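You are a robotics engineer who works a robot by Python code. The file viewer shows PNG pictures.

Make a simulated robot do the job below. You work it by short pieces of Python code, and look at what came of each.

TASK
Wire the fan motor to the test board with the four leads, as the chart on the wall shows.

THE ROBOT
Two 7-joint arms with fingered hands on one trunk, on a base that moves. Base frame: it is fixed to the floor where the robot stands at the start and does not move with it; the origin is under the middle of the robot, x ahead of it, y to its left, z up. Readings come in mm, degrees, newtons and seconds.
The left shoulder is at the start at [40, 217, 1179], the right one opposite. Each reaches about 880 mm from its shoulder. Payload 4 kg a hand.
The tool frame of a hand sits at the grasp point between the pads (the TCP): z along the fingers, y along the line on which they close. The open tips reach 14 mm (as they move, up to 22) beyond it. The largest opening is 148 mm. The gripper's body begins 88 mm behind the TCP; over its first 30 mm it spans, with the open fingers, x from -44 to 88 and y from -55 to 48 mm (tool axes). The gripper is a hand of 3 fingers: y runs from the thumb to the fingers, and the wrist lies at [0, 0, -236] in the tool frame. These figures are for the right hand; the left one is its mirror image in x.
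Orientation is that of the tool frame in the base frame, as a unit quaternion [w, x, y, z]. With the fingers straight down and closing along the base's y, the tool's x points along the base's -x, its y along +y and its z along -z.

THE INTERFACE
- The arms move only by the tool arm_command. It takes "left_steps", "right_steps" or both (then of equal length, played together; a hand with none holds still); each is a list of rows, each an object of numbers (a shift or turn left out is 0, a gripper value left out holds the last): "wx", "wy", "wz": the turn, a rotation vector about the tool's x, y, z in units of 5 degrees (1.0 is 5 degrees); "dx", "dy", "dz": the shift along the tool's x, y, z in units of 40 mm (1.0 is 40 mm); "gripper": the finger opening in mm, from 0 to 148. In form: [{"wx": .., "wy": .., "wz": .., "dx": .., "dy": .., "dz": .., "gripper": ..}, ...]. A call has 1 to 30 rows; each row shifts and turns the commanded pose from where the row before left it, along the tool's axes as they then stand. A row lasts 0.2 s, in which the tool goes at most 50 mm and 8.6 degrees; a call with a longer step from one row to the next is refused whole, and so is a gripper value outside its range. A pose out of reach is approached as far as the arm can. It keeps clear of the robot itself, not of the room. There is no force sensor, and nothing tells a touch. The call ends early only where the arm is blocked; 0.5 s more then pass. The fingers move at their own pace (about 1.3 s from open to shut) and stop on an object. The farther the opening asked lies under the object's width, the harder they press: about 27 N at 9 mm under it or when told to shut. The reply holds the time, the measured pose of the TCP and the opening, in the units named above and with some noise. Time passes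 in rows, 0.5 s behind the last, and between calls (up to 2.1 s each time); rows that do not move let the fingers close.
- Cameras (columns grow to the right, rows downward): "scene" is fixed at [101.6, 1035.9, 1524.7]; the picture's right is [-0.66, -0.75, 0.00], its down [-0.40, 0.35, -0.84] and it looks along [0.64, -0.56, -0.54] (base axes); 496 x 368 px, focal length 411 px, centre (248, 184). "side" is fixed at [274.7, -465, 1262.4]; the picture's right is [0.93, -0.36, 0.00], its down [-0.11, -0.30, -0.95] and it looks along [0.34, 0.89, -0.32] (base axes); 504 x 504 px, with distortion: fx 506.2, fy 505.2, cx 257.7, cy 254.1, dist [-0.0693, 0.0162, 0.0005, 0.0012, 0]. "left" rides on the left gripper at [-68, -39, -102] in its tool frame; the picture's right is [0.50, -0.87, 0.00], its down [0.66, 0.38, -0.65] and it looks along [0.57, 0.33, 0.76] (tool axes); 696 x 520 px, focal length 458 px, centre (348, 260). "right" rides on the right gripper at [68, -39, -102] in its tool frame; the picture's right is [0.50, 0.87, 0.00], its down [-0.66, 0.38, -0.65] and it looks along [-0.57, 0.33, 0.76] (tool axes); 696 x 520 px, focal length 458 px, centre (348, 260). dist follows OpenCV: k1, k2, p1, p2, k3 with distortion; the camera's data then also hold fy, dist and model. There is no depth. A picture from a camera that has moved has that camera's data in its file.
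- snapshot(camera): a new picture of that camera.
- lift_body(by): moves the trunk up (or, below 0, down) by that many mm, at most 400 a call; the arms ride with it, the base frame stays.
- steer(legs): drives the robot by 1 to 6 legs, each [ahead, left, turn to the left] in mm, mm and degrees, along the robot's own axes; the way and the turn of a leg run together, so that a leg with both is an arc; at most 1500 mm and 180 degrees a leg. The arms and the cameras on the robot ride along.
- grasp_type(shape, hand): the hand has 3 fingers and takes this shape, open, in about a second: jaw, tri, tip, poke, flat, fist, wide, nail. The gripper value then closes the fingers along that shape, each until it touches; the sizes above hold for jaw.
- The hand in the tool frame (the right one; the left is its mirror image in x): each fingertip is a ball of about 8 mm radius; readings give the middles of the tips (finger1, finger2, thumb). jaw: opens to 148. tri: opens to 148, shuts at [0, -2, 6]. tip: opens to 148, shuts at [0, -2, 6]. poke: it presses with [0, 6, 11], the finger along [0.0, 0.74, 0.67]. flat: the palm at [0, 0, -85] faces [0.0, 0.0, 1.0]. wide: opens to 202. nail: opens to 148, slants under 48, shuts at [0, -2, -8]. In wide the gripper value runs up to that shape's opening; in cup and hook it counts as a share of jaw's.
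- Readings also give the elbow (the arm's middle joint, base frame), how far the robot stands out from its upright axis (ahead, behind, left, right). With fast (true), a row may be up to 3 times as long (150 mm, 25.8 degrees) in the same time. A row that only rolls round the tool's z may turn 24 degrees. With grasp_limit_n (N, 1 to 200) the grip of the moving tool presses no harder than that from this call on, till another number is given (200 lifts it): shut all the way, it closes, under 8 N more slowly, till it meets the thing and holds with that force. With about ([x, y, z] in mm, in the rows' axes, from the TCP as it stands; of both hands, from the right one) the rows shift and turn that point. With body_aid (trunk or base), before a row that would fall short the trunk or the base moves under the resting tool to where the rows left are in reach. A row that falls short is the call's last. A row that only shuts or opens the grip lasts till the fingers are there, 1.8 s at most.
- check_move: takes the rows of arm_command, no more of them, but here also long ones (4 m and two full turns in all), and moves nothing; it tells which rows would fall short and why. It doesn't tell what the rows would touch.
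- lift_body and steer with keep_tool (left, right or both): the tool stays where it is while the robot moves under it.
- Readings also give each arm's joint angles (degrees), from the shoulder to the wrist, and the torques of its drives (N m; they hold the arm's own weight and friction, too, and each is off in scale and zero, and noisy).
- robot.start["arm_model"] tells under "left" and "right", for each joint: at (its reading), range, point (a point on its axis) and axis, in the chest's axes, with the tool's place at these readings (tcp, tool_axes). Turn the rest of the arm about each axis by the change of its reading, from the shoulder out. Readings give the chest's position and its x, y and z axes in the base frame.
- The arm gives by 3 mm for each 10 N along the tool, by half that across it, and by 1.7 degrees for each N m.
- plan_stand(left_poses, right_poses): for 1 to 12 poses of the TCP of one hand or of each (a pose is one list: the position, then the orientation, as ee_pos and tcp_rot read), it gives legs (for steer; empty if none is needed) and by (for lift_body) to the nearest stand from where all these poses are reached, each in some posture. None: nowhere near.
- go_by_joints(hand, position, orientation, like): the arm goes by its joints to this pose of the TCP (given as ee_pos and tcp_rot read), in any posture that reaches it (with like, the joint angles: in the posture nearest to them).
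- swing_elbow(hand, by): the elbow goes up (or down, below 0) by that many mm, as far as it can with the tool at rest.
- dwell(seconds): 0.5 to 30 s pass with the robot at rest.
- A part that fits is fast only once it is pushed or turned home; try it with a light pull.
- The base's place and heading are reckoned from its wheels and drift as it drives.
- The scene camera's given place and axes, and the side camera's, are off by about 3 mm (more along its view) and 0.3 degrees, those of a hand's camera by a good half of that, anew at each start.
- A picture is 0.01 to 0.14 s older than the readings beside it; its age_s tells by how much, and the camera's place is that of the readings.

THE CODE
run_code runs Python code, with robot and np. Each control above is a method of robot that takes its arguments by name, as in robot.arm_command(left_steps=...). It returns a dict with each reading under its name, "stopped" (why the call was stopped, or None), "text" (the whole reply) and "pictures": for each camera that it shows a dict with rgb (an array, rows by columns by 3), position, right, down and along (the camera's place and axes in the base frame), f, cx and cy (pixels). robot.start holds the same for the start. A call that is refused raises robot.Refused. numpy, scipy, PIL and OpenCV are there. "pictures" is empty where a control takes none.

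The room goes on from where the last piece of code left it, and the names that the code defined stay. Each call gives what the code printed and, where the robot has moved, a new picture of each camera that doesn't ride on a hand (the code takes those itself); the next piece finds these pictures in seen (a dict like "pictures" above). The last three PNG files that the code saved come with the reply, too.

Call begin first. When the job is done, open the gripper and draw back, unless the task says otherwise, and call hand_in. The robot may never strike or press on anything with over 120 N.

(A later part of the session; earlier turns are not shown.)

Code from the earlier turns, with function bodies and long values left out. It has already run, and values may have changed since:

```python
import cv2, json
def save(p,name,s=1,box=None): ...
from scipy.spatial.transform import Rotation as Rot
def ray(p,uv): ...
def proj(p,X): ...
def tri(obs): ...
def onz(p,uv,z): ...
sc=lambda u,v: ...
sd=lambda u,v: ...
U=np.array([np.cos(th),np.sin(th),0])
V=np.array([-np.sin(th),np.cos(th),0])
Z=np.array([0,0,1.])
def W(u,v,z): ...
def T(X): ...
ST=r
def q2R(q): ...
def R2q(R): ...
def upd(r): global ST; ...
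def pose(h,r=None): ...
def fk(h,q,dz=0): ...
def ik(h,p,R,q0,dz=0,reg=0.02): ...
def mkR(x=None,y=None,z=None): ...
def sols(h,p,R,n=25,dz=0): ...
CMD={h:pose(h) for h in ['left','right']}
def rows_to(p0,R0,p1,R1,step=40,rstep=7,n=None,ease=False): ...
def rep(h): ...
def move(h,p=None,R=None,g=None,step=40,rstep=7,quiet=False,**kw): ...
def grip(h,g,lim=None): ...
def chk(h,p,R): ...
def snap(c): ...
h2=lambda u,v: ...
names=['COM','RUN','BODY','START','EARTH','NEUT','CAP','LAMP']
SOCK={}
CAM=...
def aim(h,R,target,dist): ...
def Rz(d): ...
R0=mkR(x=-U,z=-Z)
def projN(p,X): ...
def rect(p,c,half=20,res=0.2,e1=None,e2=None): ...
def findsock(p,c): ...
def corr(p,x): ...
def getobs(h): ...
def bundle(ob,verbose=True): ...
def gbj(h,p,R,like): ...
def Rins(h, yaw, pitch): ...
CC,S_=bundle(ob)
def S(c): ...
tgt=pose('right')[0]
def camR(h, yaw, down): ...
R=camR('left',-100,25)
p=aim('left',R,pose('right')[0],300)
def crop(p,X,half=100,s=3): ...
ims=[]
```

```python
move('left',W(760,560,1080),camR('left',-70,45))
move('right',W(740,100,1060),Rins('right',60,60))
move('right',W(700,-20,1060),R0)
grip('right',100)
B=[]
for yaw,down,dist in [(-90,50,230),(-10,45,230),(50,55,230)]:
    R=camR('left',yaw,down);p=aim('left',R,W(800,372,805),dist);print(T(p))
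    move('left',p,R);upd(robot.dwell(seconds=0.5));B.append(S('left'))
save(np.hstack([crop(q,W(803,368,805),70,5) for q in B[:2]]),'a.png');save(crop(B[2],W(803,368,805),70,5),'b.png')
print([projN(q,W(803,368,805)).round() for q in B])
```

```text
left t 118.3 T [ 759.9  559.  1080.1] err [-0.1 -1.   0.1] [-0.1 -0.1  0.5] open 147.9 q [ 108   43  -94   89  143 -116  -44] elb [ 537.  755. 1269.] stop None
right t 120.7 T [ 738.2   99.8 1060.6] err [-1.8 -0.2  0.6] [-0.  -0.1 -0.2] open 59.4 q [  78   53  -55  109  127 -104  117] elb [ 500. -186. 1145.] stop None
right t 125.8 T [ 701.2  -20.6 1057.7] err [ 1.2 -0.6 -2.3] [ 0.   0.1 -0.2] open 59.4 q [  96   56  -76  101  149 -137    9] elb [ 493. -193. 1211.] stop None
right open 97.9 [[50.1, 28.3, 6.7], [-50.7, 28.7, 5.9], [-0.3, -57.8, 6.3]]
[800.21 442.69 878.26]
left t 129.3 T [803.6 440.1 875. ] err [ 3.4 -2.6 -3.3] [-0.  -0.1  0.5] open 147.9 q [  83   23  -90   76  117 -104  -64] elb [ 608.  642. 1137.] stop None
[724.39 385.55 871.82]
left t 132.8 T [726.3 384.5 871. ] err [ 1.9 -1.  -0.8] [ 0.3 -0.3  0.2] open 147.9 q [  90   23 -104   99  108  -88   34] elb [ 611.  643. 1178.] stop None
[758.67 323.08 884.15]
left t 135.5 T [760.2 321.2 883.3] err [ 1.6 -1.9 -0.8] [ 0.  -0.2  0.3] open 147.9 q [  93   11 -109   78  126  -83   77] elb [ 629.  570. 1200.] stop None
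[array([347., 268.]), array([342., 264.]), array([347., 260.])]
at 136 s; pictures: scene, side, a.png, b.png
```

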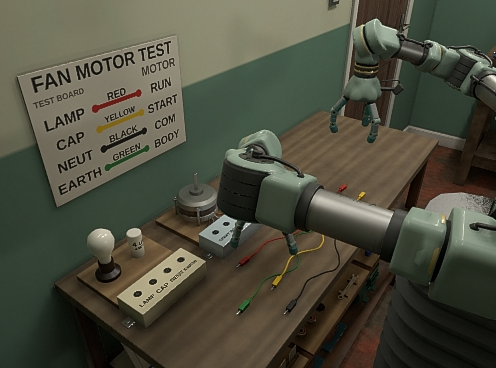

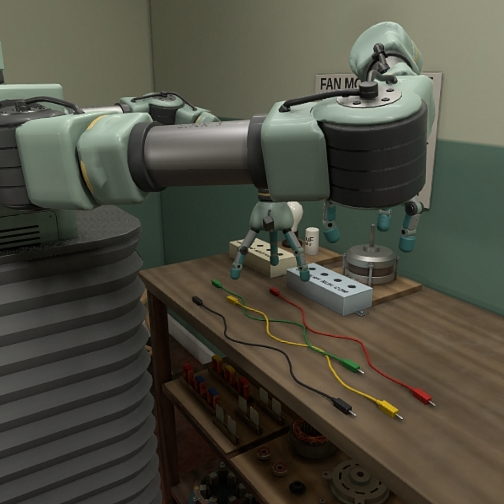

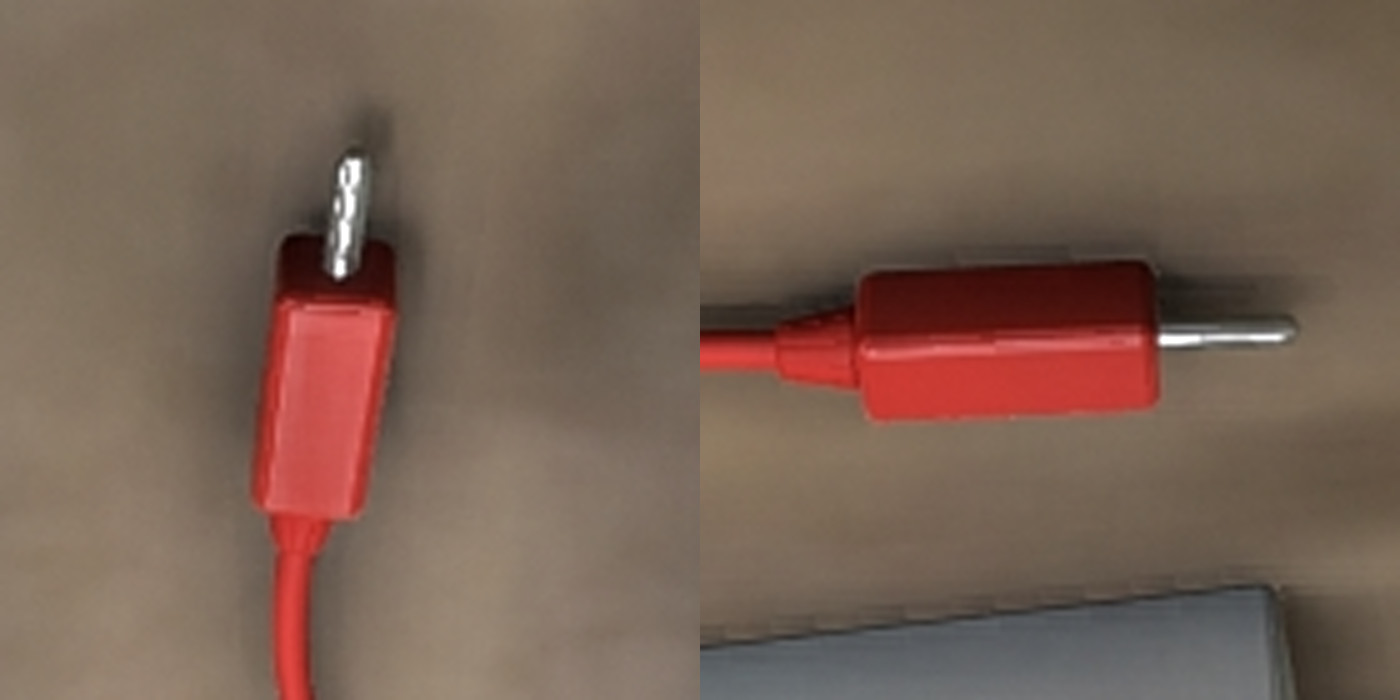

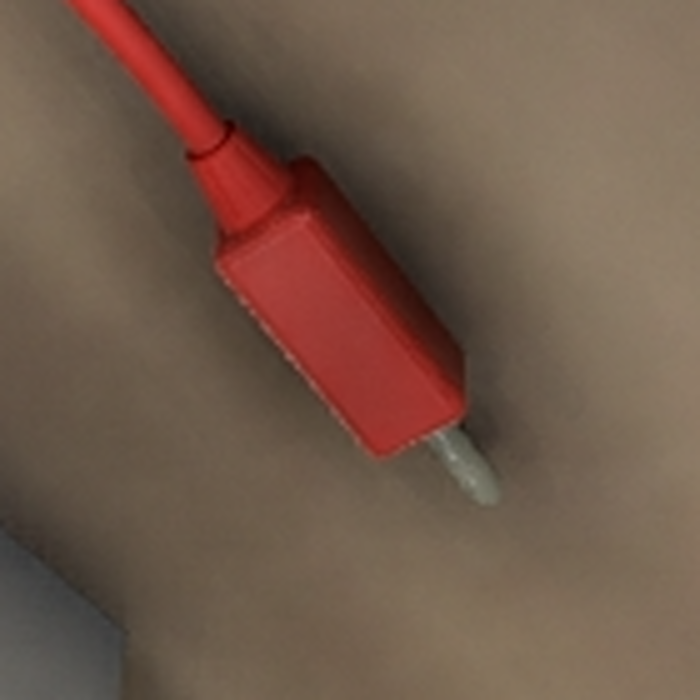

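```python
move('left',W(740,450,1020),camR('left',0,49.3))
def uncrop(p,X,half,s,uv):
    c=projN(p,X).round();return c-half+(np.array(uv,float)+.5)/s-.5
c0=W(803,368,805)
tip=tri([(B[0],uncrop(B[0],c0,70,5,(354,160))),(B[1],uncrop(B[1],c0,70,5,(1286-700,329))),(B[2],uncrop(B[2],c0,70,5,(485,490)))]);print(T(tip[0]),tip[1])
boot=tri([(B[0],uncrop(B[0],c0,70,5,(296,540))),(B[1],uncrop(B[1],c0,70,5,(778-700,353))),(B[2],uncrop(B[2],c0,70,5,(211,139)))]);print(T(boot[0]),boot[1])
# plug frame: origin at the centre of the front face, e0 along the pin
def plugpts(L=30,w=12,hh=12,rr=1.5):
    c=np.array([[x,y,z] for x in(-rr,-L+rr) for y in(-w/2+rr,w/2-rr) for z in(-hh/2+rr,hh/2-rr)]);return c
from scipy.spatial import ConvexHull
def mask(p,col):
    im=np.asarray(p['rgb']).astype(float);r,g,b=im[...,0],im[...,1],im[...,2];s=r+g+b+1
    if col=='red': return (r-1.0*np.maximum(g,b))/(r+10)>0.42
    if col=='green': return (g-np.maximum(r,b))/(g+10)>0.22
    if col=='yellow': return ((np.minimum(r,g)-b)/(r+10)>0.45)
    if col=='black': return (im.max(2)<75)&(im.max(2)-im.min(2)<10)
def draw(p,c,half,s,o,Rp,L=30,w=12,hh=12,pin=15,col=(0,255,255)):
    im=crop(p,c,half,s).copy();cc=projN(p,c).round()
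    f=lambda X:tuple(((((projN(p,o+Rp@np.array(X,float))-cc+half+.5)*s-.5))*8).round().astype(int))
    cs=[(x,y,z) for x in(0,-L) for y in(-w/2,w/2) for z in(-hh/2,hh/2)]
    for i,a in enumerate(cs):
        for b in cs[i+1:]:
            if sum(u!=v for u,v in zip(a,b))==1: cv2.line(im,f(a),f(b),col,1,cv2.LINE_AA,3)
    cv2.line(im,f((0,0,0)),f((pin,0,0)),(255,0,255),1,cv2.LINE_AA,3);cv2.line(im,f((-L,0,0)),f((-L-9,0,0)),(255,0,255),1,cv2.LINE_AA,3)
    return im
d=tip[0]-boot[0];print(np.linalg.norm(d));d[2]=0;d/=np.linalg.norm(d)
Rp=np.stack([d,np.cross(Z,d),Z],1);o=tip[0]-d*13
save(np.hstack([draw(q,c0,70,5,o,Rp)[:,:] for q in B]),'a.png')
```

```text
left t 138.2 T [ 739.8  448.7 1014.3] err [-0.2 -1.3 -5.7] [-0.   0.   0.6] open 147.9 q [ 104   30 -100   96  135 -104   37] elb [ 585.  685. 1266.] stop None
[803.61 391.39 804.64] [0.5  0.44 0.39]
[797.42 340.98 805.36] [0.31 0.37 0.16]
50.78735117778963
at 138 s; pictures: scene, side
```

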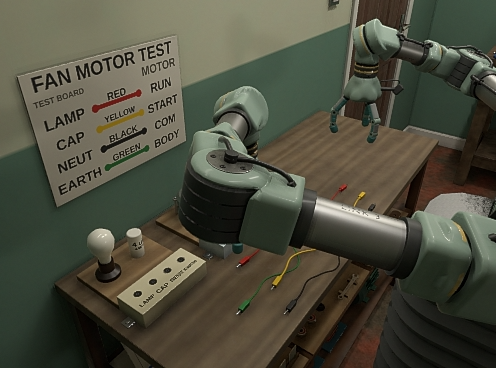

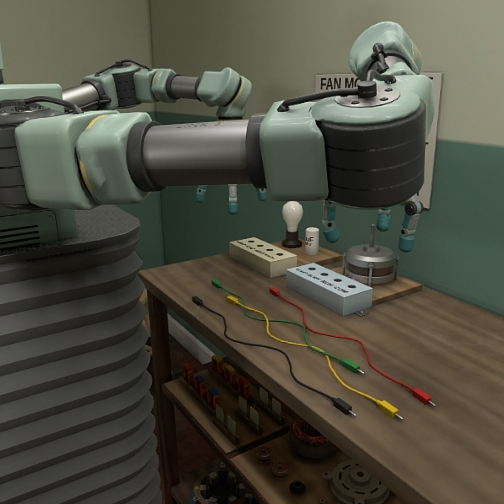

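```python
o[2]=805
save(np.hstack([draw(q,c0,70,5,o,Rp)[100:600,120:600] for q in B]),'a.png')
```

```text
at 138 s; pictures: a.png
```

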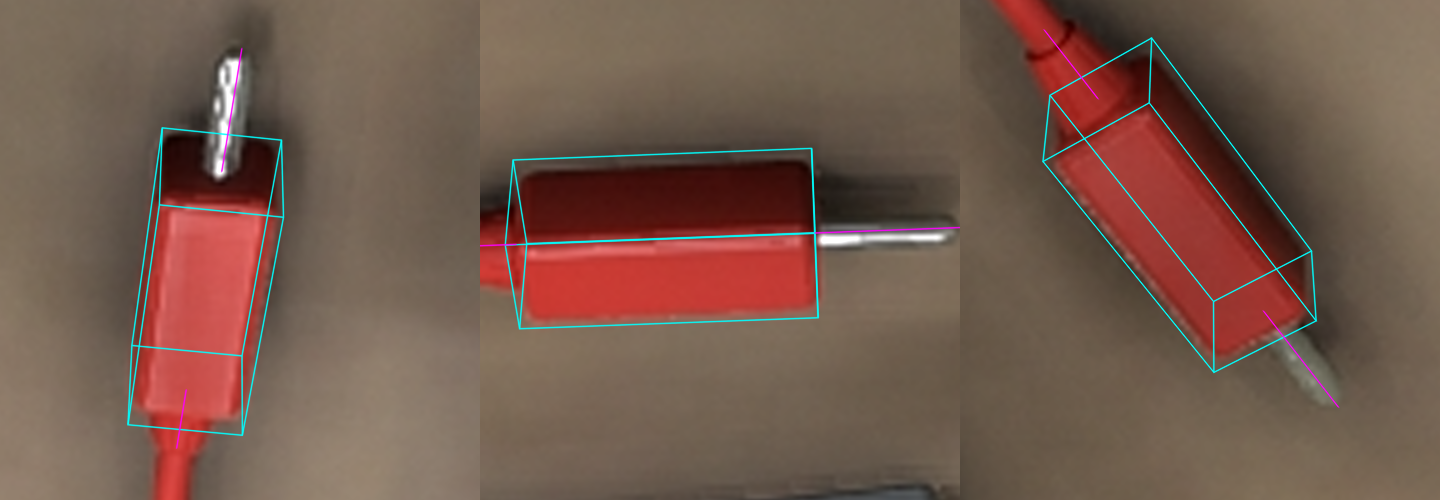

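```python
SOCKT={n:T(SOCK[n]) for n in names};print(SOCKT)
O=np.zeros(3)
def W(u,v,z): return O+u*U+v*V+z*Z
def D(u,v,z): return u*U+v*V+z*Z
def T(X): return (np.array(X)-O)@np.stack([U,V,Z],1)
def TD(X): return np.array(X)@np.stack([U,V,Z],1)
def rep(h):
    p,R=pose(h);e=TD(p-CMD[h][0]);er=np.degrees(Rot.from_matrix(R@CMD[h][1].T).as_rotvec())
    print(h,'t',ST['time_s'],'T',T(p).round(1),'err',e.round(1),TD(er).round(1),'open',ST[h+'_opening'],'q',np.round(ST[h+'_joint angles']).astype(int),'elb',T(ST[h+'_elbow']).round(),'stop',ST['stopped'])
def hd(yaw,down=0): 
    return D(np.cos(np.radians(yaw))*np.cos(np.radians(down)),np.sin(np.radians(yaw))*np.cos(np.radians(down)),-np.sin(np.radians(down)))
def camR(h,yaw,down):
    at=CAM[h][1]/np.linalg.norm(CAM[h][1])
    return mkR(x=-Z,z=hd(yaw,down))@mkR(x=np.array([0,0,1.]),z=at).T
def reloc(pics):
    global U,V,O
    A=[];Bq=[]
    for p in pics:
        for n in names:
            f=findsock(p,SOCK[n])
            if f: A.append(SOCKT[n][:2]);Bq.append(f[1][:2])
    A=np.array(A);Bq=np.array(Bq);a=A-A.mean(0);b=Bq-Bq.mean(0)
    t=np.arctan2((a[:,0]*b[:,1]-a[:,1]*b[:,0]).sum(),(a*b).sum())
    U=np.array([np.cos(t),np.sin(t),0]);V=np.array([-np.sin(t),np.cos(t),0])
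    O=np.r_[Bq.mean(0)-A.mean(0)[0]*U[:2]-A.mean(0)[1]*V[:2],0]
    for n in names: SOCK[n]=W(*SOCKT[n])
    print('n',len(A),'angle',np.degrees(t),'O',O,'res',np.abs(np.array([W(*x,0)[:2] for x in A])-Bq).max())
upd(robot.steer(legs=[[40,-100,0]]));print(ST['robot x, y, heading'],ST['stopped'])
CMD={h:pose(h) for h in ['left','right']}
pics=[]
for yaw in [10,-30]:
    R=camR('left',yaw,49.3);move('left',aim('left',R,W(890,420,844),400),R);upd(robot.dwell(seconds=0.5));pics.append(S('left'))
for p in pics: reloc([p])
reloc(pics)
save(np.hstack([p['rgb'] for p in pics]),'a.png')
```

```text
{'COM': array([902.81, 217.94, 844.12]), 'RUN': array([902.78, 263.03, 844.13]), 'BODY': array([902.78, 308.17, 844.14]), 'START': array([902.75, 353.16, 844.19]), 'EARTH': array([902.72, 483.32, 844.2 ]), 'NEUT': array([902.71, 528.36, 844.17]), 'CAP': array([902.7 , 573.49, 844.16]), 'LAMP': array([902.7 , 618.47, 844.15])}
[210.9, 262.0, 13.2] None
left t 141.4 T [ 713.9  388.1 1042.7] err [ 3.6 -0.5 -2.6] [ 0.1 -0.1 -0.3] open 147.9 q [ 113   40 -104  112  138 -102   51] elb [ 583.  640. 1297.] stop None
left t 143.7 T [ 732.8  513.  1043.9] err [ 0.7  1.6 -1.4] [-0.  -0.2 -0. ] open 147.9 q [ 106   55  -94  106  142 -119    1] elb [ 531.  707. 1245.] stop None
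n 8 angle 12.752123179109889 O [-0.62 -0.6   0.  ] res 0.1521430600308804
n 8 angle 12.809201445852748 O [-0.36 -1.62  0.  ] res 0.1663260418263235
n 16 angle 12.780360821309248 O [-0.49 -1.1   0.  ] res 0.2853535662051172
at 144 s; pictures: scene, side, a.png
```

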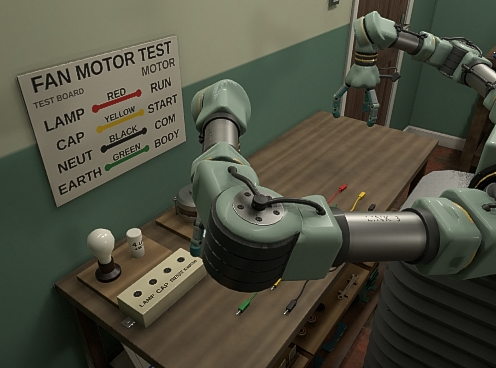

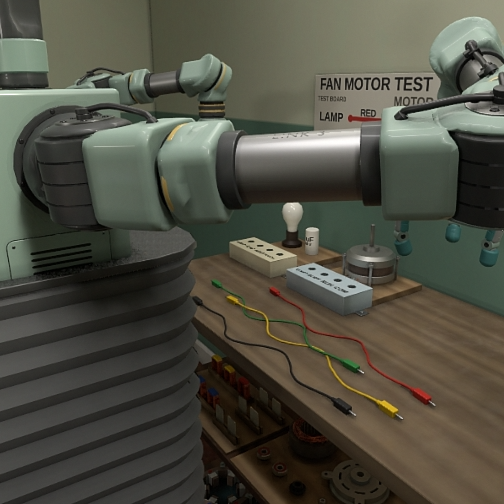

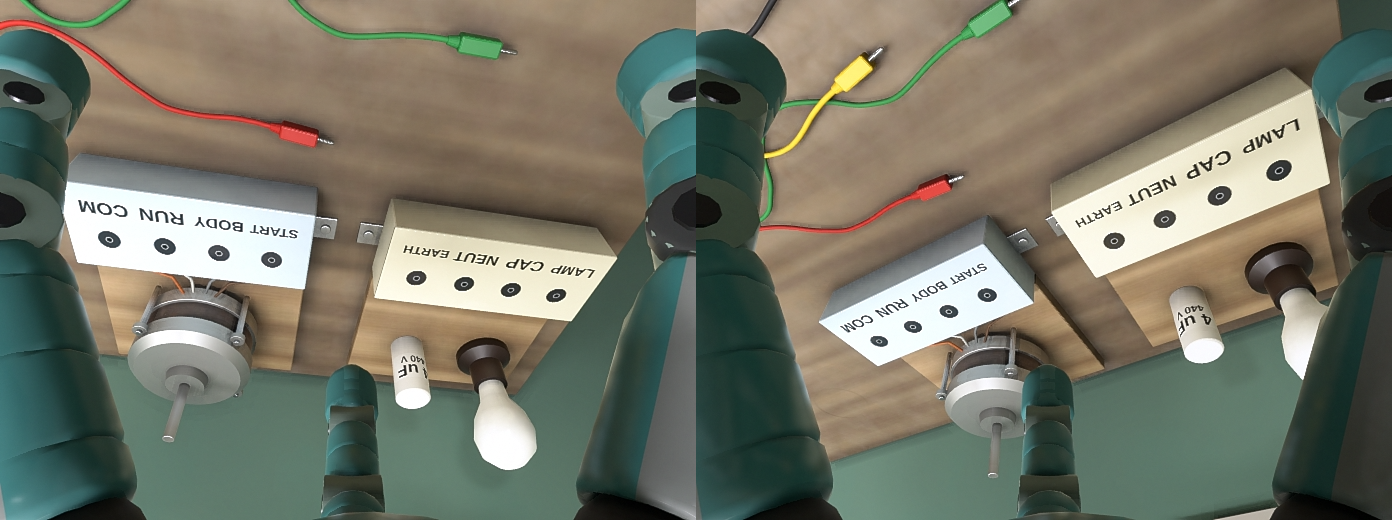

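```python
ZT=799.2;ZP=805.2
def top(p,u0,u1,v0,v1,z=ZP,res=0.25,grid=20):
    us=np.arange(u1,u0,-res);vs=np.arange(v1,v0,-res);vv,uu=np.meshgrid(vs,us)
    X=O+uu[...,None]*U+vv[...,None]*V+z*Z
    uv=projN(p,X).astype(np.float32)
    im=cv2.remap(np.asarray(p['rgb']),uv[...,0],uv[...,1],cv2.INTER_CUBIC).copy()
    for u in np.arange(np.ceil(u0/grid)*grid,u1,grid):
        y=int(round((u1-u)/res));cv2.line(im,(0,y),(12,y),(255,255,255),1);cv2.putText(im,str(int(u)),(14,y+4),0,.4,(255,255,255),1)
    for v in np.arange(np.ceil(v0/grid)*grid,v1,grid):
        x=int(round((v1-v)/res));cv2.line(im,(x,0),(x,12),(255,255,255),1);cv2.putText(im,str(int(v)),(x-12,25),0,.4,(255,255,255),1)
    return im
R=camR('right',0,65);move('right',aim('right',R,W(700,-50,805),300),R,g=148);upd(robot.dwell(seconds=0.5));t1=S('right')
save(top(t1,590,800,-160,120),'a.png')
```

```text
right t 145.8 T [620.4 -52.1 957.2] err [-0.7 -1.9 -0.3] [-0.2  0.3  0. ] open 148.1 q [  92   56  -91  121  145 -119   46] elb [ 538. -291. 1187.] stop None
at 146 s; pictures: scene, side, a.png
```

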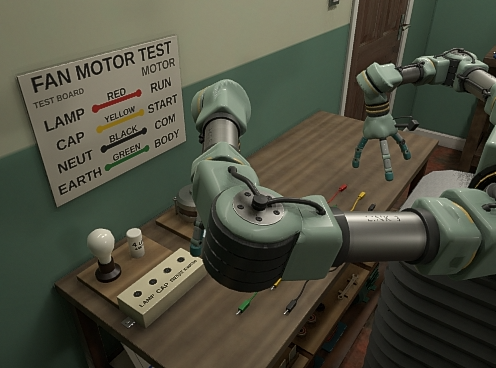

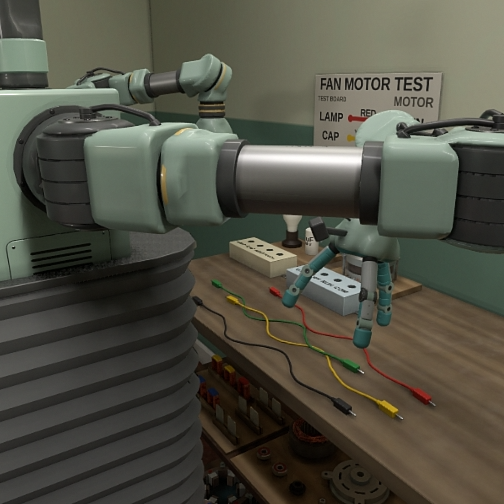

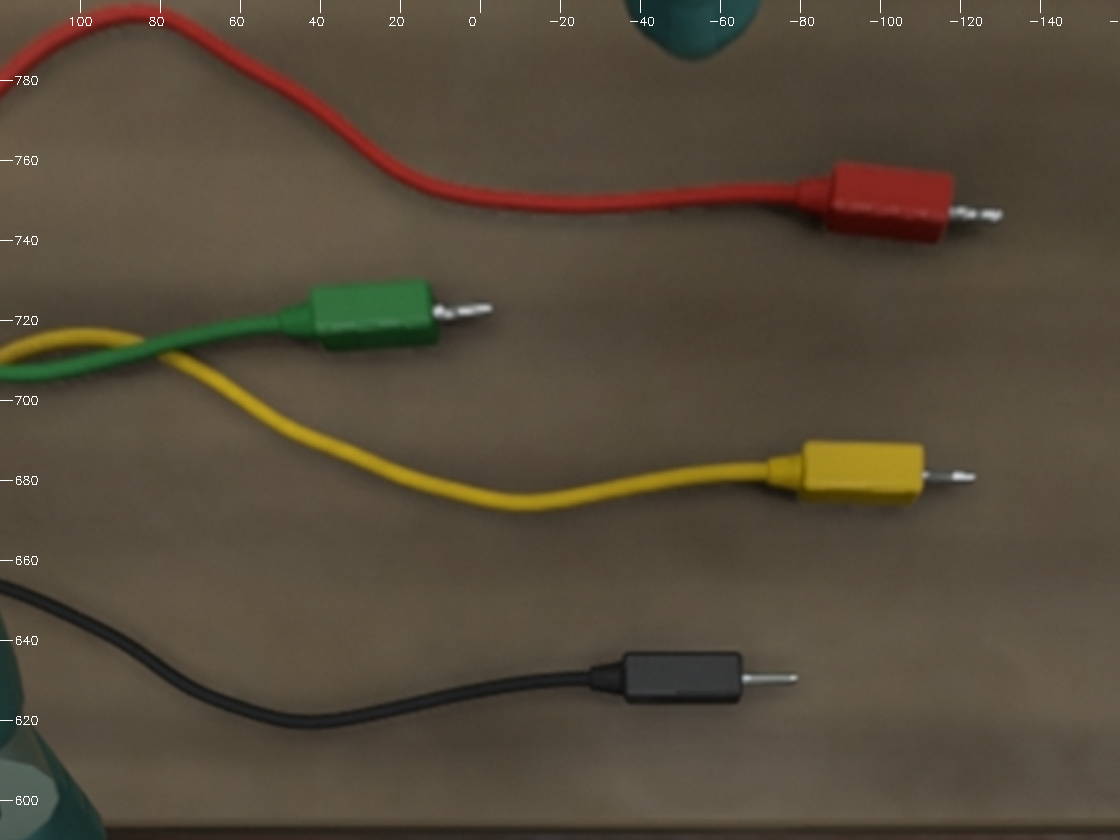

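```python
def nrm(a): return np.array(a,float)/np.linalg.norm(a)
PIN=np.array([0,8.,6.])
def pickpose(boot,tip,th=48,back=23.5,zc=807.8):
    b=W(*boot,0);t=W(*tip,0);d=nrm(t-b);front=(b+t)/2+d*12
    s,c=np.sin(np.radians(th)),np.cos(np.radians(th))
    R=mkR(z=s*d-c*Z,y=-c*d-s*Z)
    X=front-d*back;X[2]=zc
    return X-R@PIN,R
def meas(h,n=2):
    ps=[];Rs=[]
    for i in range(n):
        upd(robot.dwell(seconds=0.5));p,R=pose(h);ps.append(p);Rs.append(R)
    return np.mean(ps,0),Rot.from_matrix(Rs).mean().as_matrix()
def servo(h,p,R,tol=0.5,it=3,**kw):
    for i in range(it):
        pm,Rm=meas(h);e=p-pm;er=Rot.from_matrix(R@Rm.T)
        if np.linalg.norm(e)<tol and np.degrees(er.magnitude())<0.4: break
        move(h,CMD[h][0]+e,er.as_matrix()@CMD[h][1],quiet=True,**kw)
    else: pm,Rm=meas(h)
    print('servo',h,i,'res',TD(pm-p).round(2),TD(np.degrees(Rot.from_matrix(Rm@R.T).as_rotvec())).round(2),'q',np.round(ST[h+'_joint angles']).astype(int),'elb',T(ST[h+'_elbow']).round())
def rel(h,d,**kw): return move(h,CMD[h][0]+np.array(d,float),**kw)
def tips(h):
    p,R=pose(h);return T(p+np.array(ST[h+'_fingertips'])@R.T)
pk,Rk=pickpose((751.5,-79.5),(746.2,-130.7))
print(T(pk));chk('right',pk+Z*60,Rk)
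move('right',pk+Z*100,Rk,g=34)
move('right',pk+Z*25,Rk);servo('right',pk+Z*25,Rk)
print(tips('right'))
q=S('right');save(q,'a.png',2)
```

```text
[749.94 -94.55 817.76]
every row is in reach
right fingertips at the last pose, as now bent (base frame): [[679.0, 86.0, 843.0], [820.0, 103.0, 843.0], [760.0, 13.0, 934.0]]
right t 149.4 T [751.2 -93.7 917.4] err [ 1.2  0.9 -0.4] [-0.  -0.1 -0.2] open 35.1 q [  96   26 -119   97  136 -142   41] elb [ 647. -143. 1202.] stop None
right t 150.4 T [749.5 -98.2 839.4] err [-0.4 -3.7 -3.4] [ 0.   0.  -0.1] open 35.1 q [  85   26 -116   91  125 -140   39] elb [ 644. -139. 1128.] stop None
servo right 2 res [ 0.9   0.07 -0.76] [ 0.22 -0.24 -0.  ] q [  85   25 -116   91  125 -139   39] elb [ 644. -139. 1134.]
[[ 728.98  -89.04  829.02]
 [ 771.87  -93.3   828.68]
 [ 748.58 -115.28  856.81]]
at 157 s; pictures: scene, side, a.png
```

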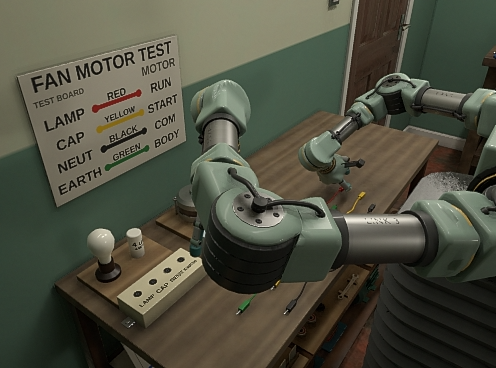

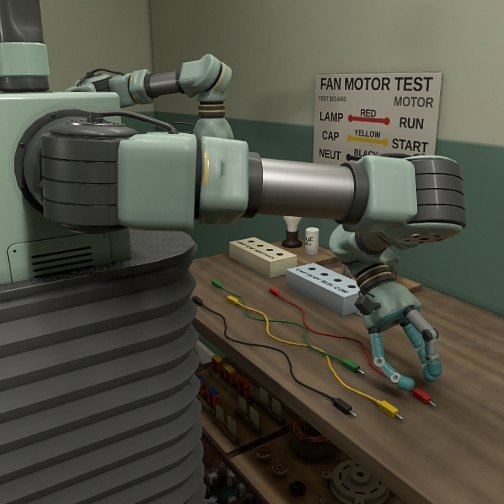

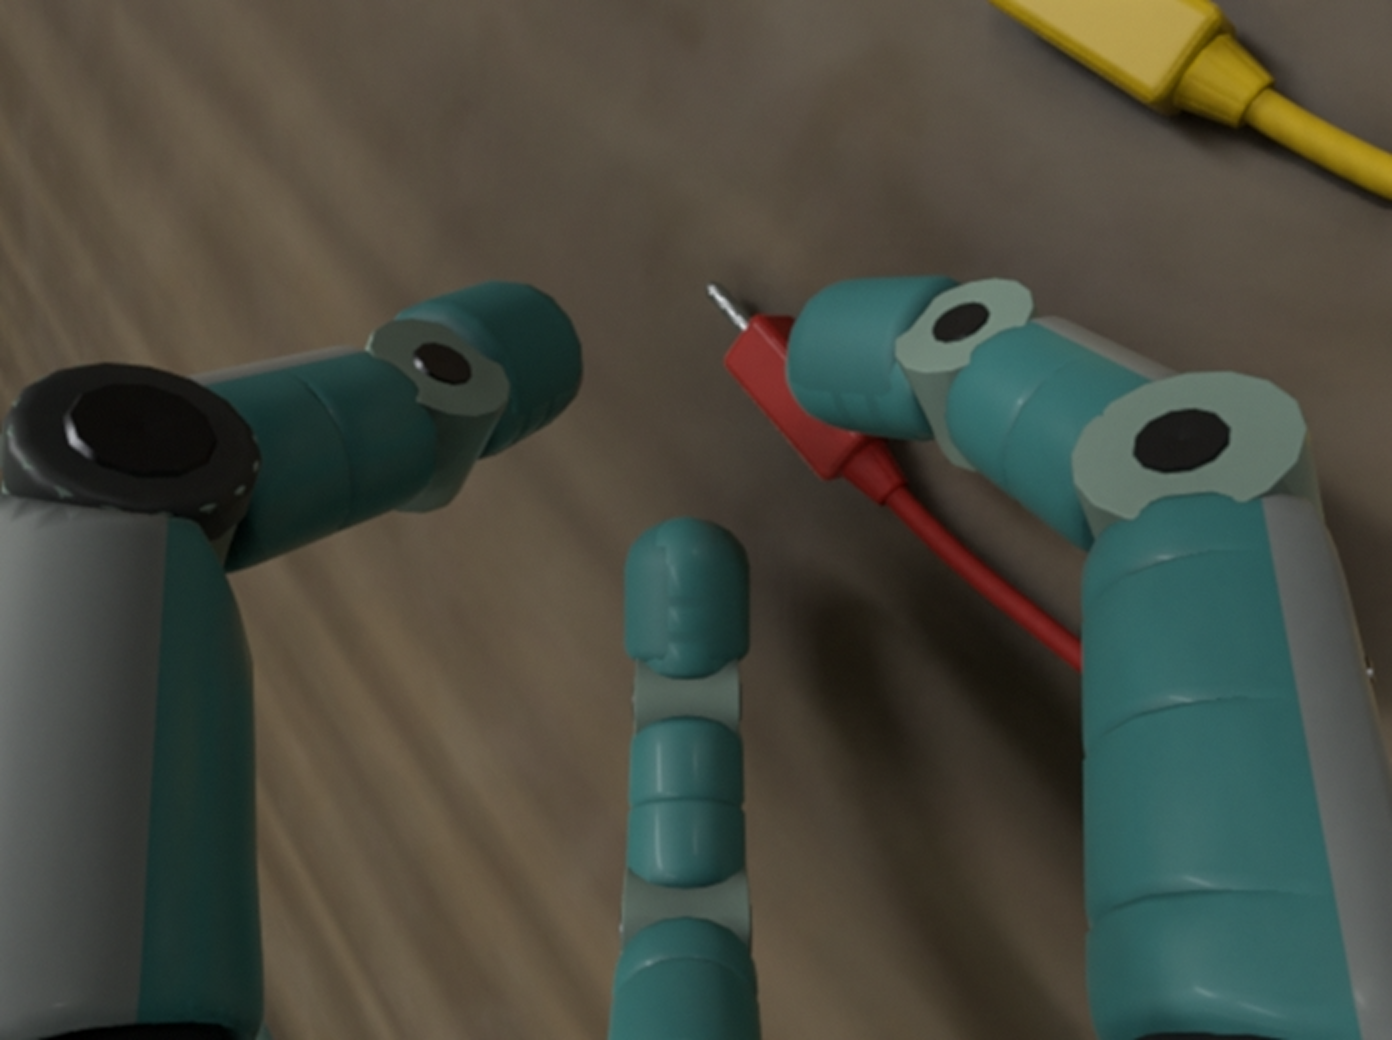

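```python
print(T(onz(q,h2(710,285),805.0)),T(onz(q,h2(892,491),805.0)))
print(T(tri([(q,h2(710,285)),(t1,projN(t1,W(746.2,-130.7,ZP)))])[0]),T(tri([(q,h2(892,491)),(t1,projN(t1,W(751.5,-79.5,ZP)))])[0]))
grip('right',23);upd(robot.dwell(seconds=1));print(ST['right_fingertips'])
rel('right',-Z*12,step=6);servo('right',pk+Z*8,Rk,tol=0.8)
print(tips('right'))
q=S('right');save(q,'a.png',2)
```

```text
[ 744.08 -130.62  805.  ] [749.68 -80.15 805.  ]
[ 743.91 -129.62  807.36] [747.43 -78.64 810.75]
right open 22.9 [[12.5, 7.6, 4.1], [-14.4, 7.5, 4.1], [0.9, -16.4, 4.9]]
[[16.5, 9.3, 6.1], [-16.6, 9.7, 6.2], [-0.8, -19.6, 6.0]]
right t 159.5 T [751.2 -95.  831.7] err [ 0.6 -1.4 -0.9] [-0.1 -0.1  0.1] open 23.4 q [  84   25 -115   90  124 -139   38] elb [ 645. -136. 1125.] stop None
servo right 2 res [ 0.86 -0.8   0.84] [ 0.25 -0.1   0.06] q [  83   25 -115   90  123 -138   38] elb [ 645. -137. 1122.]
[[ 734.58  -91.93  815.59]
 [ 767.53  -95.12  815.27]
 [ 749.79 -112.96  837.07]]
at 165 s; pictures: scene, side, a.png
```

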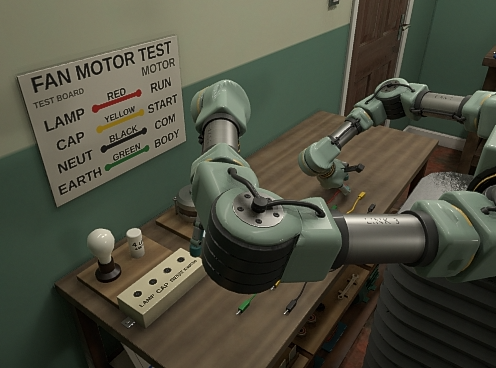

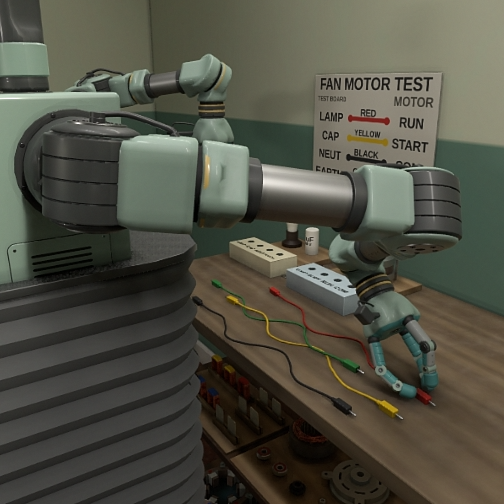

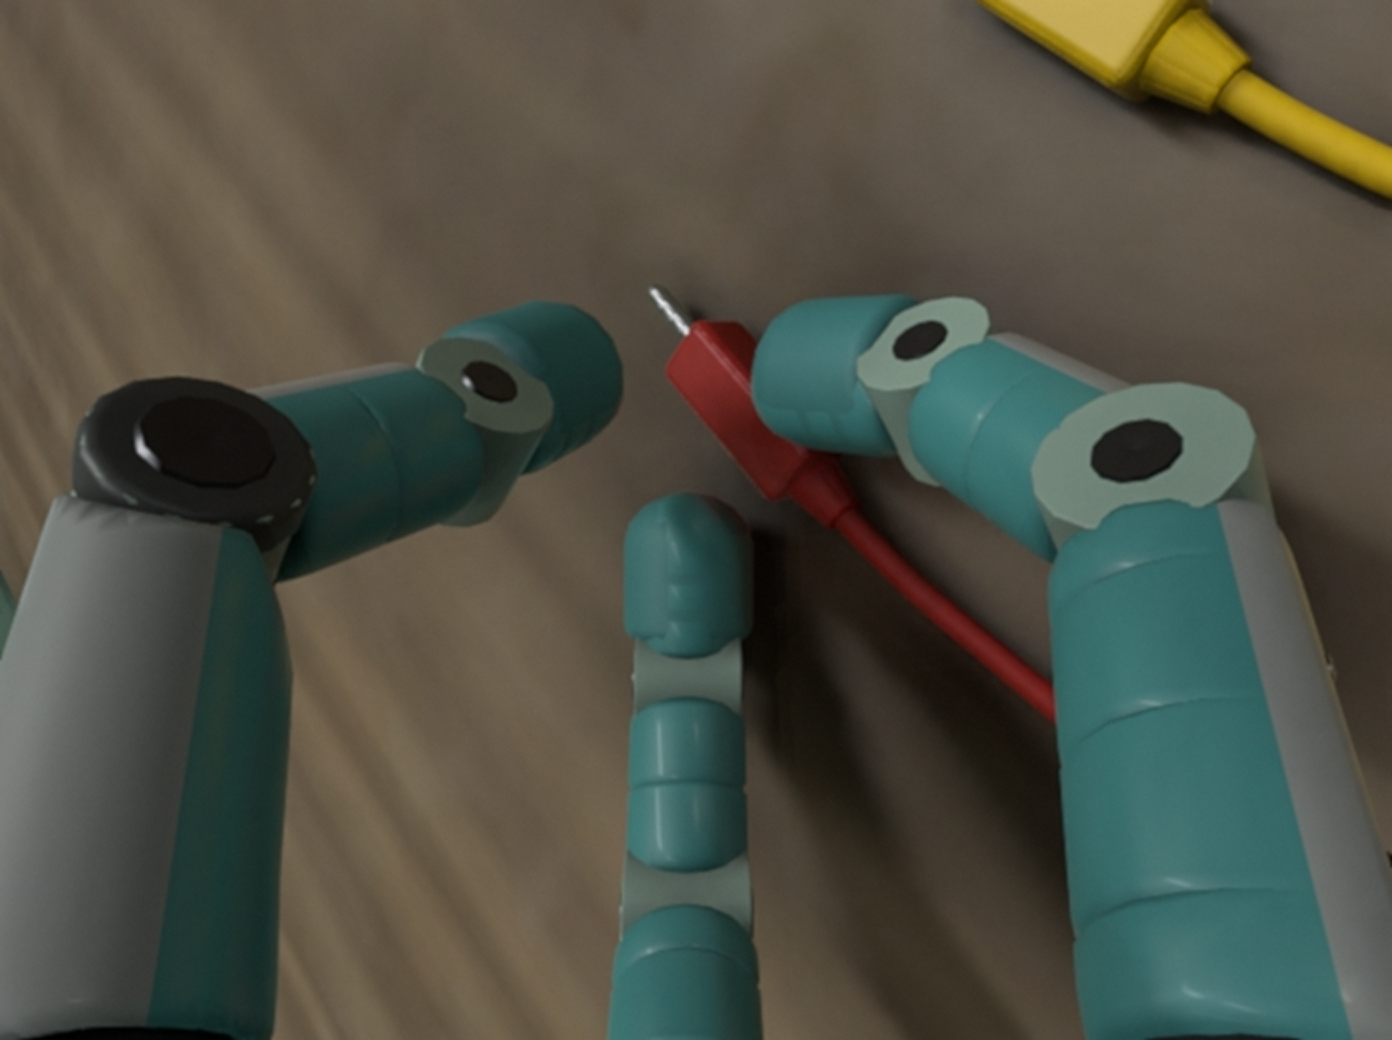

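```python
a=T(onz(q,h2(653,288),805.0));b=T(onz(q,h2(843,517),805.0));print(a,b)
pk,Rk=pickpose(b[:2],a[:2]);print(T(pk))
servo('right',pk+Z*8,Rk,tol=0.7)
for i in range(4):
    rel('right',-Z*2.5,quiet=True);upd(robot.dwell(seconds=0.5));print(T(pose('right')[0]),tips('right')[:2].ravel(),ST['right_joint torques'])
q=S('right');save(q,'a.png',2)
```

```text
[ 744.46 -131.71  805.  ] [750.7  -80.27 805.  ]
[748.86 -95.46 817.76]
servo right 2 res [ 0.3  -0.59 -0.26] [-0.39  0.43  0.  ] q [  83   25 -116   89  124 -138   38] elb [ 647. -133. 1121.]
[750.39 -96.28 824.  ] [734.13 -92.69 813.1  767.01 -96.48 812.52] [15.93, -1.35, 4.86, 0.57, -0.26, -0.48, -0.12]
[750.   -95.27 821.5 ] [733.74 -91.68 810.6  766.62 -95.47 810.02] [15.77, -1.26, 5.1, 0.9, -0.26, -0.5, -0.12]
[752.11 -95.03 819.3 ] [735.64 -91.49 808.34 769.41 -94.74 810.19] [15.27, -1.57, 4.74, 0.62, -0.24, -0.38, -0.14]
[751.22 -95.34 817.6 ] [734.65 -91.97 807.12 768.8  -96.93 807.  ] [13.89, -0.89, 4.28, 0.76, -0.03, 0.15, -0.14]
at 176 s; pictures: scene, side, a.png
```

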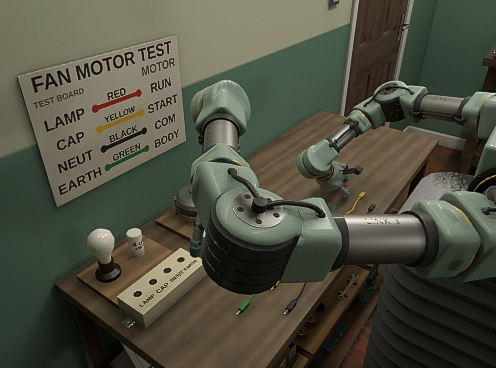

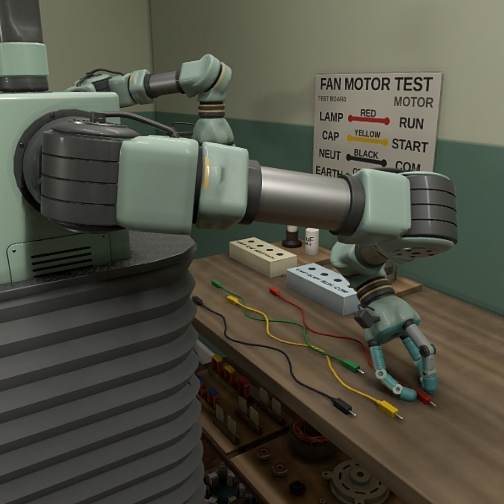

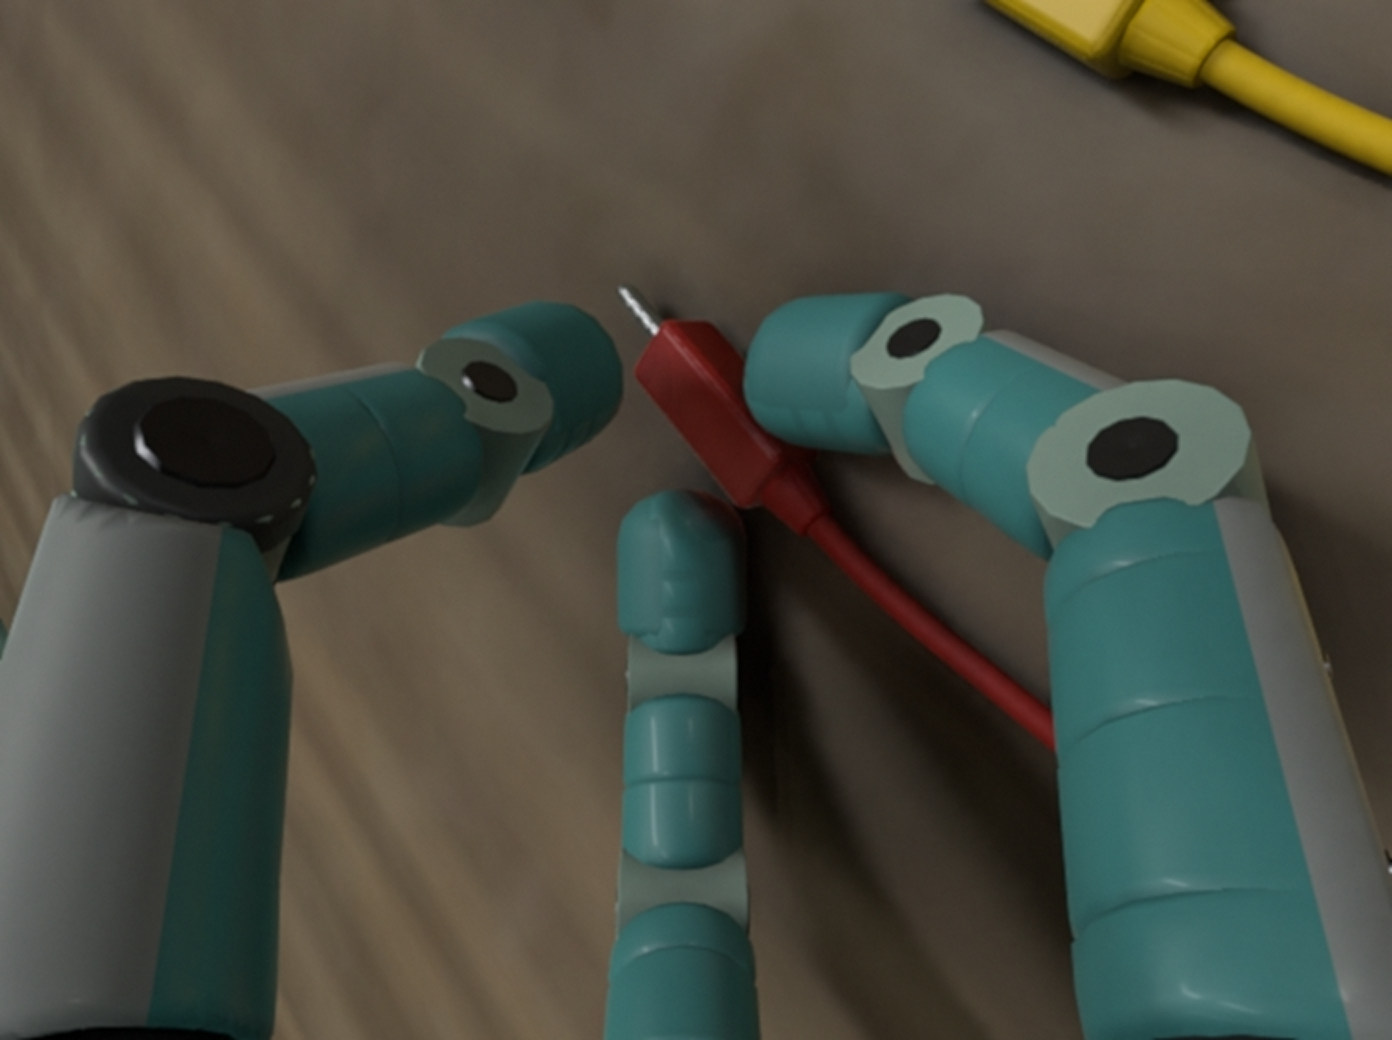

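```python
rel('right',-U*2-Z*0.5)
grip('right',0,6);upd(robot.dwell(seconds=1));print(ST['right_opening'],ST['right_fingertips'])
q1=S('right')
grip('right',0,200);upd(robot.dwell(seconds=1));print(ST['right_opening'],ST['right_fingertips'],tips('right'));rep('right')
q2=S('right')
save(np.hstack([crop(x,pose('right')[0]+pose('right')[1]@[0,0,10],115,3) for x in (q1,q2)]),'a.png')
```

```text
right t 176.7 T [749.1 -95.4 818.9] err [ 1.7 -0.6  1.8] [-0.2 -0.   0.1] open 23.5 q [  82   24 -116   88  123 -138   38] elb [ 644. -132. 1117.] stop None
right open 6.0 [[12.7, 5.5, 4.6], [-12.2, 5.5, 5.5], [0.3, -6.5, 5.2]]
6.0 [[12.7, 5.5, 4.6], [-12.2, 5.5, 5.5], [0.3, -6.5, 5.2]]
right open 6.0 [[10.1, 3.9, 5.0], [-11.1, 4.1, 5.4], [0.4, -3.1, 3.0]]
6.0 [[10.1, 3.9, 5.0], [-11.1, 4.1, 5.4], [0.4, -3.1, 3.0]] [[ 738.33  -95.91  810.99]
 [ 759.35  -98.63  810.53]
 [ 747.6  -100.17  817.55]]
right t 181.3 T [748.5 -96.  817.2] err [ 1.2 -1.2  0.1] [-0.4  0.1  0.1] open 6.0 q [  82   24 -116   88  123 -138   38] elb [ 644. -130. 1115.] stop None
at 181 s; pictures: scene, side, a.png
```

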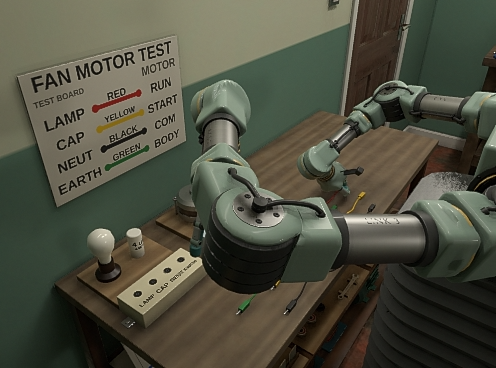

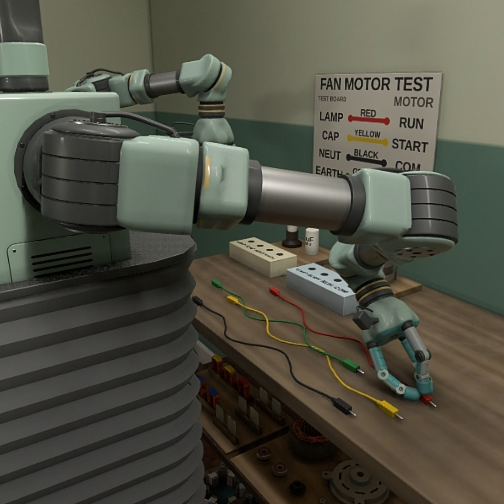

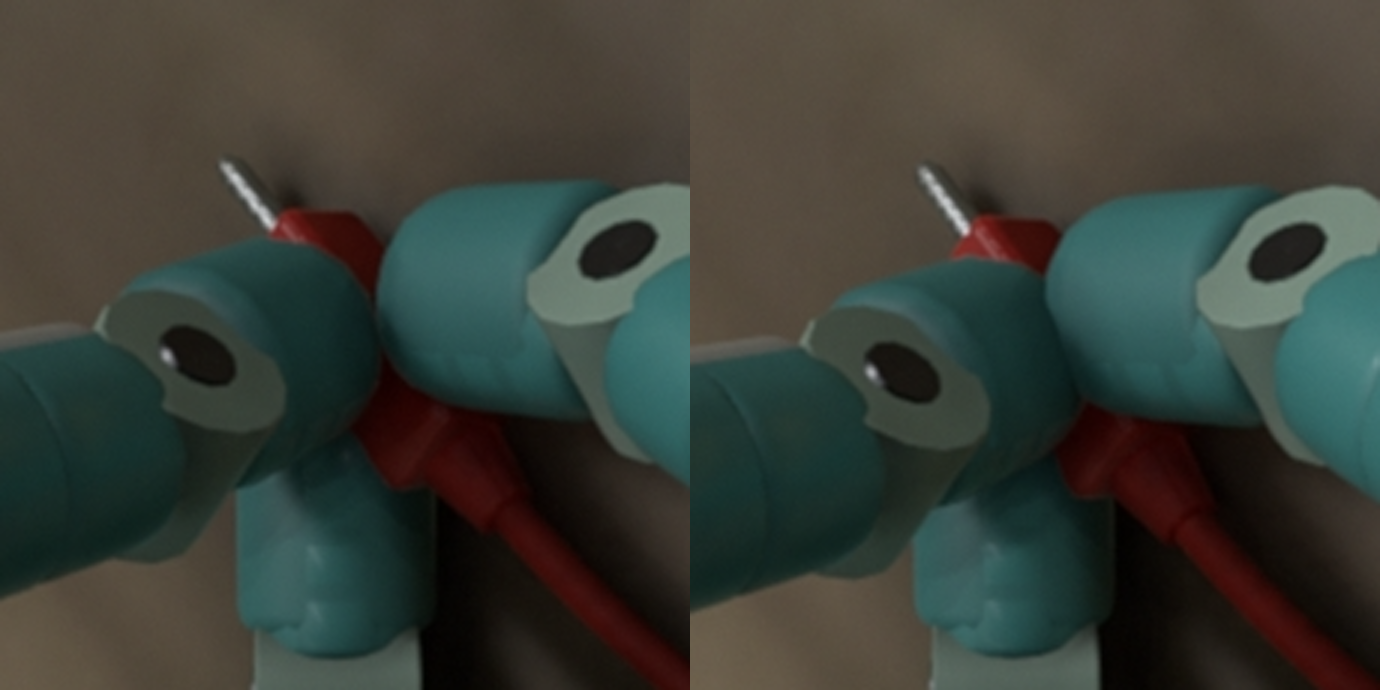

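```python
rel('right',Z*10,step=4);upd(robot.dwell(seconds=0.5));print(ST['right_opening'],ST['right_fingertips'])
q1=S('right');p1=pose('right')
rel('right',Z*30,step=8);upd(robot.dwell(seconds=1));print(ST['right_opening'],ST['right_fingertips'])
q2=S('right');p2=pose('right')
save(np.hstack([crop(x,p[0]+p[1]@[0,0,10],115,3) for x,p in ((q1,p1),(q2,p2))]),'a.png')
save(S('side'),'b.png',6,(350,310,480,430))
```

```text
right t 182.4 T [750.6 -96.3 825.8] err [ 3.3 -1.5 -1.3] [-0.1  0.1  0.1] open 5.9 q [  83   24 -116   89  124 -138   38] elb [ 649. -131. 1124.] stop None
5.9 [[10.1, 3.9, 5.0], [-11.1, 4.1, 5.4], [0.4, -3.1, 3.0]]
right t 184.2 T [748.5 -95.5 855.4] err [ 1.2 -0.8 -1.7] [-0.1  0.  -0. ] open 5.5 q [  87   25 -117   92  128 -140   40] elb [ 647. -137. 1149.] stop None
5.4 [[10.1, 3.9, 5.0], [-11.1, 4.1, 5.4], [0.4, -3.1, 3.0]]
at 185 s; pictures: scene, side, a.png, b.png
```

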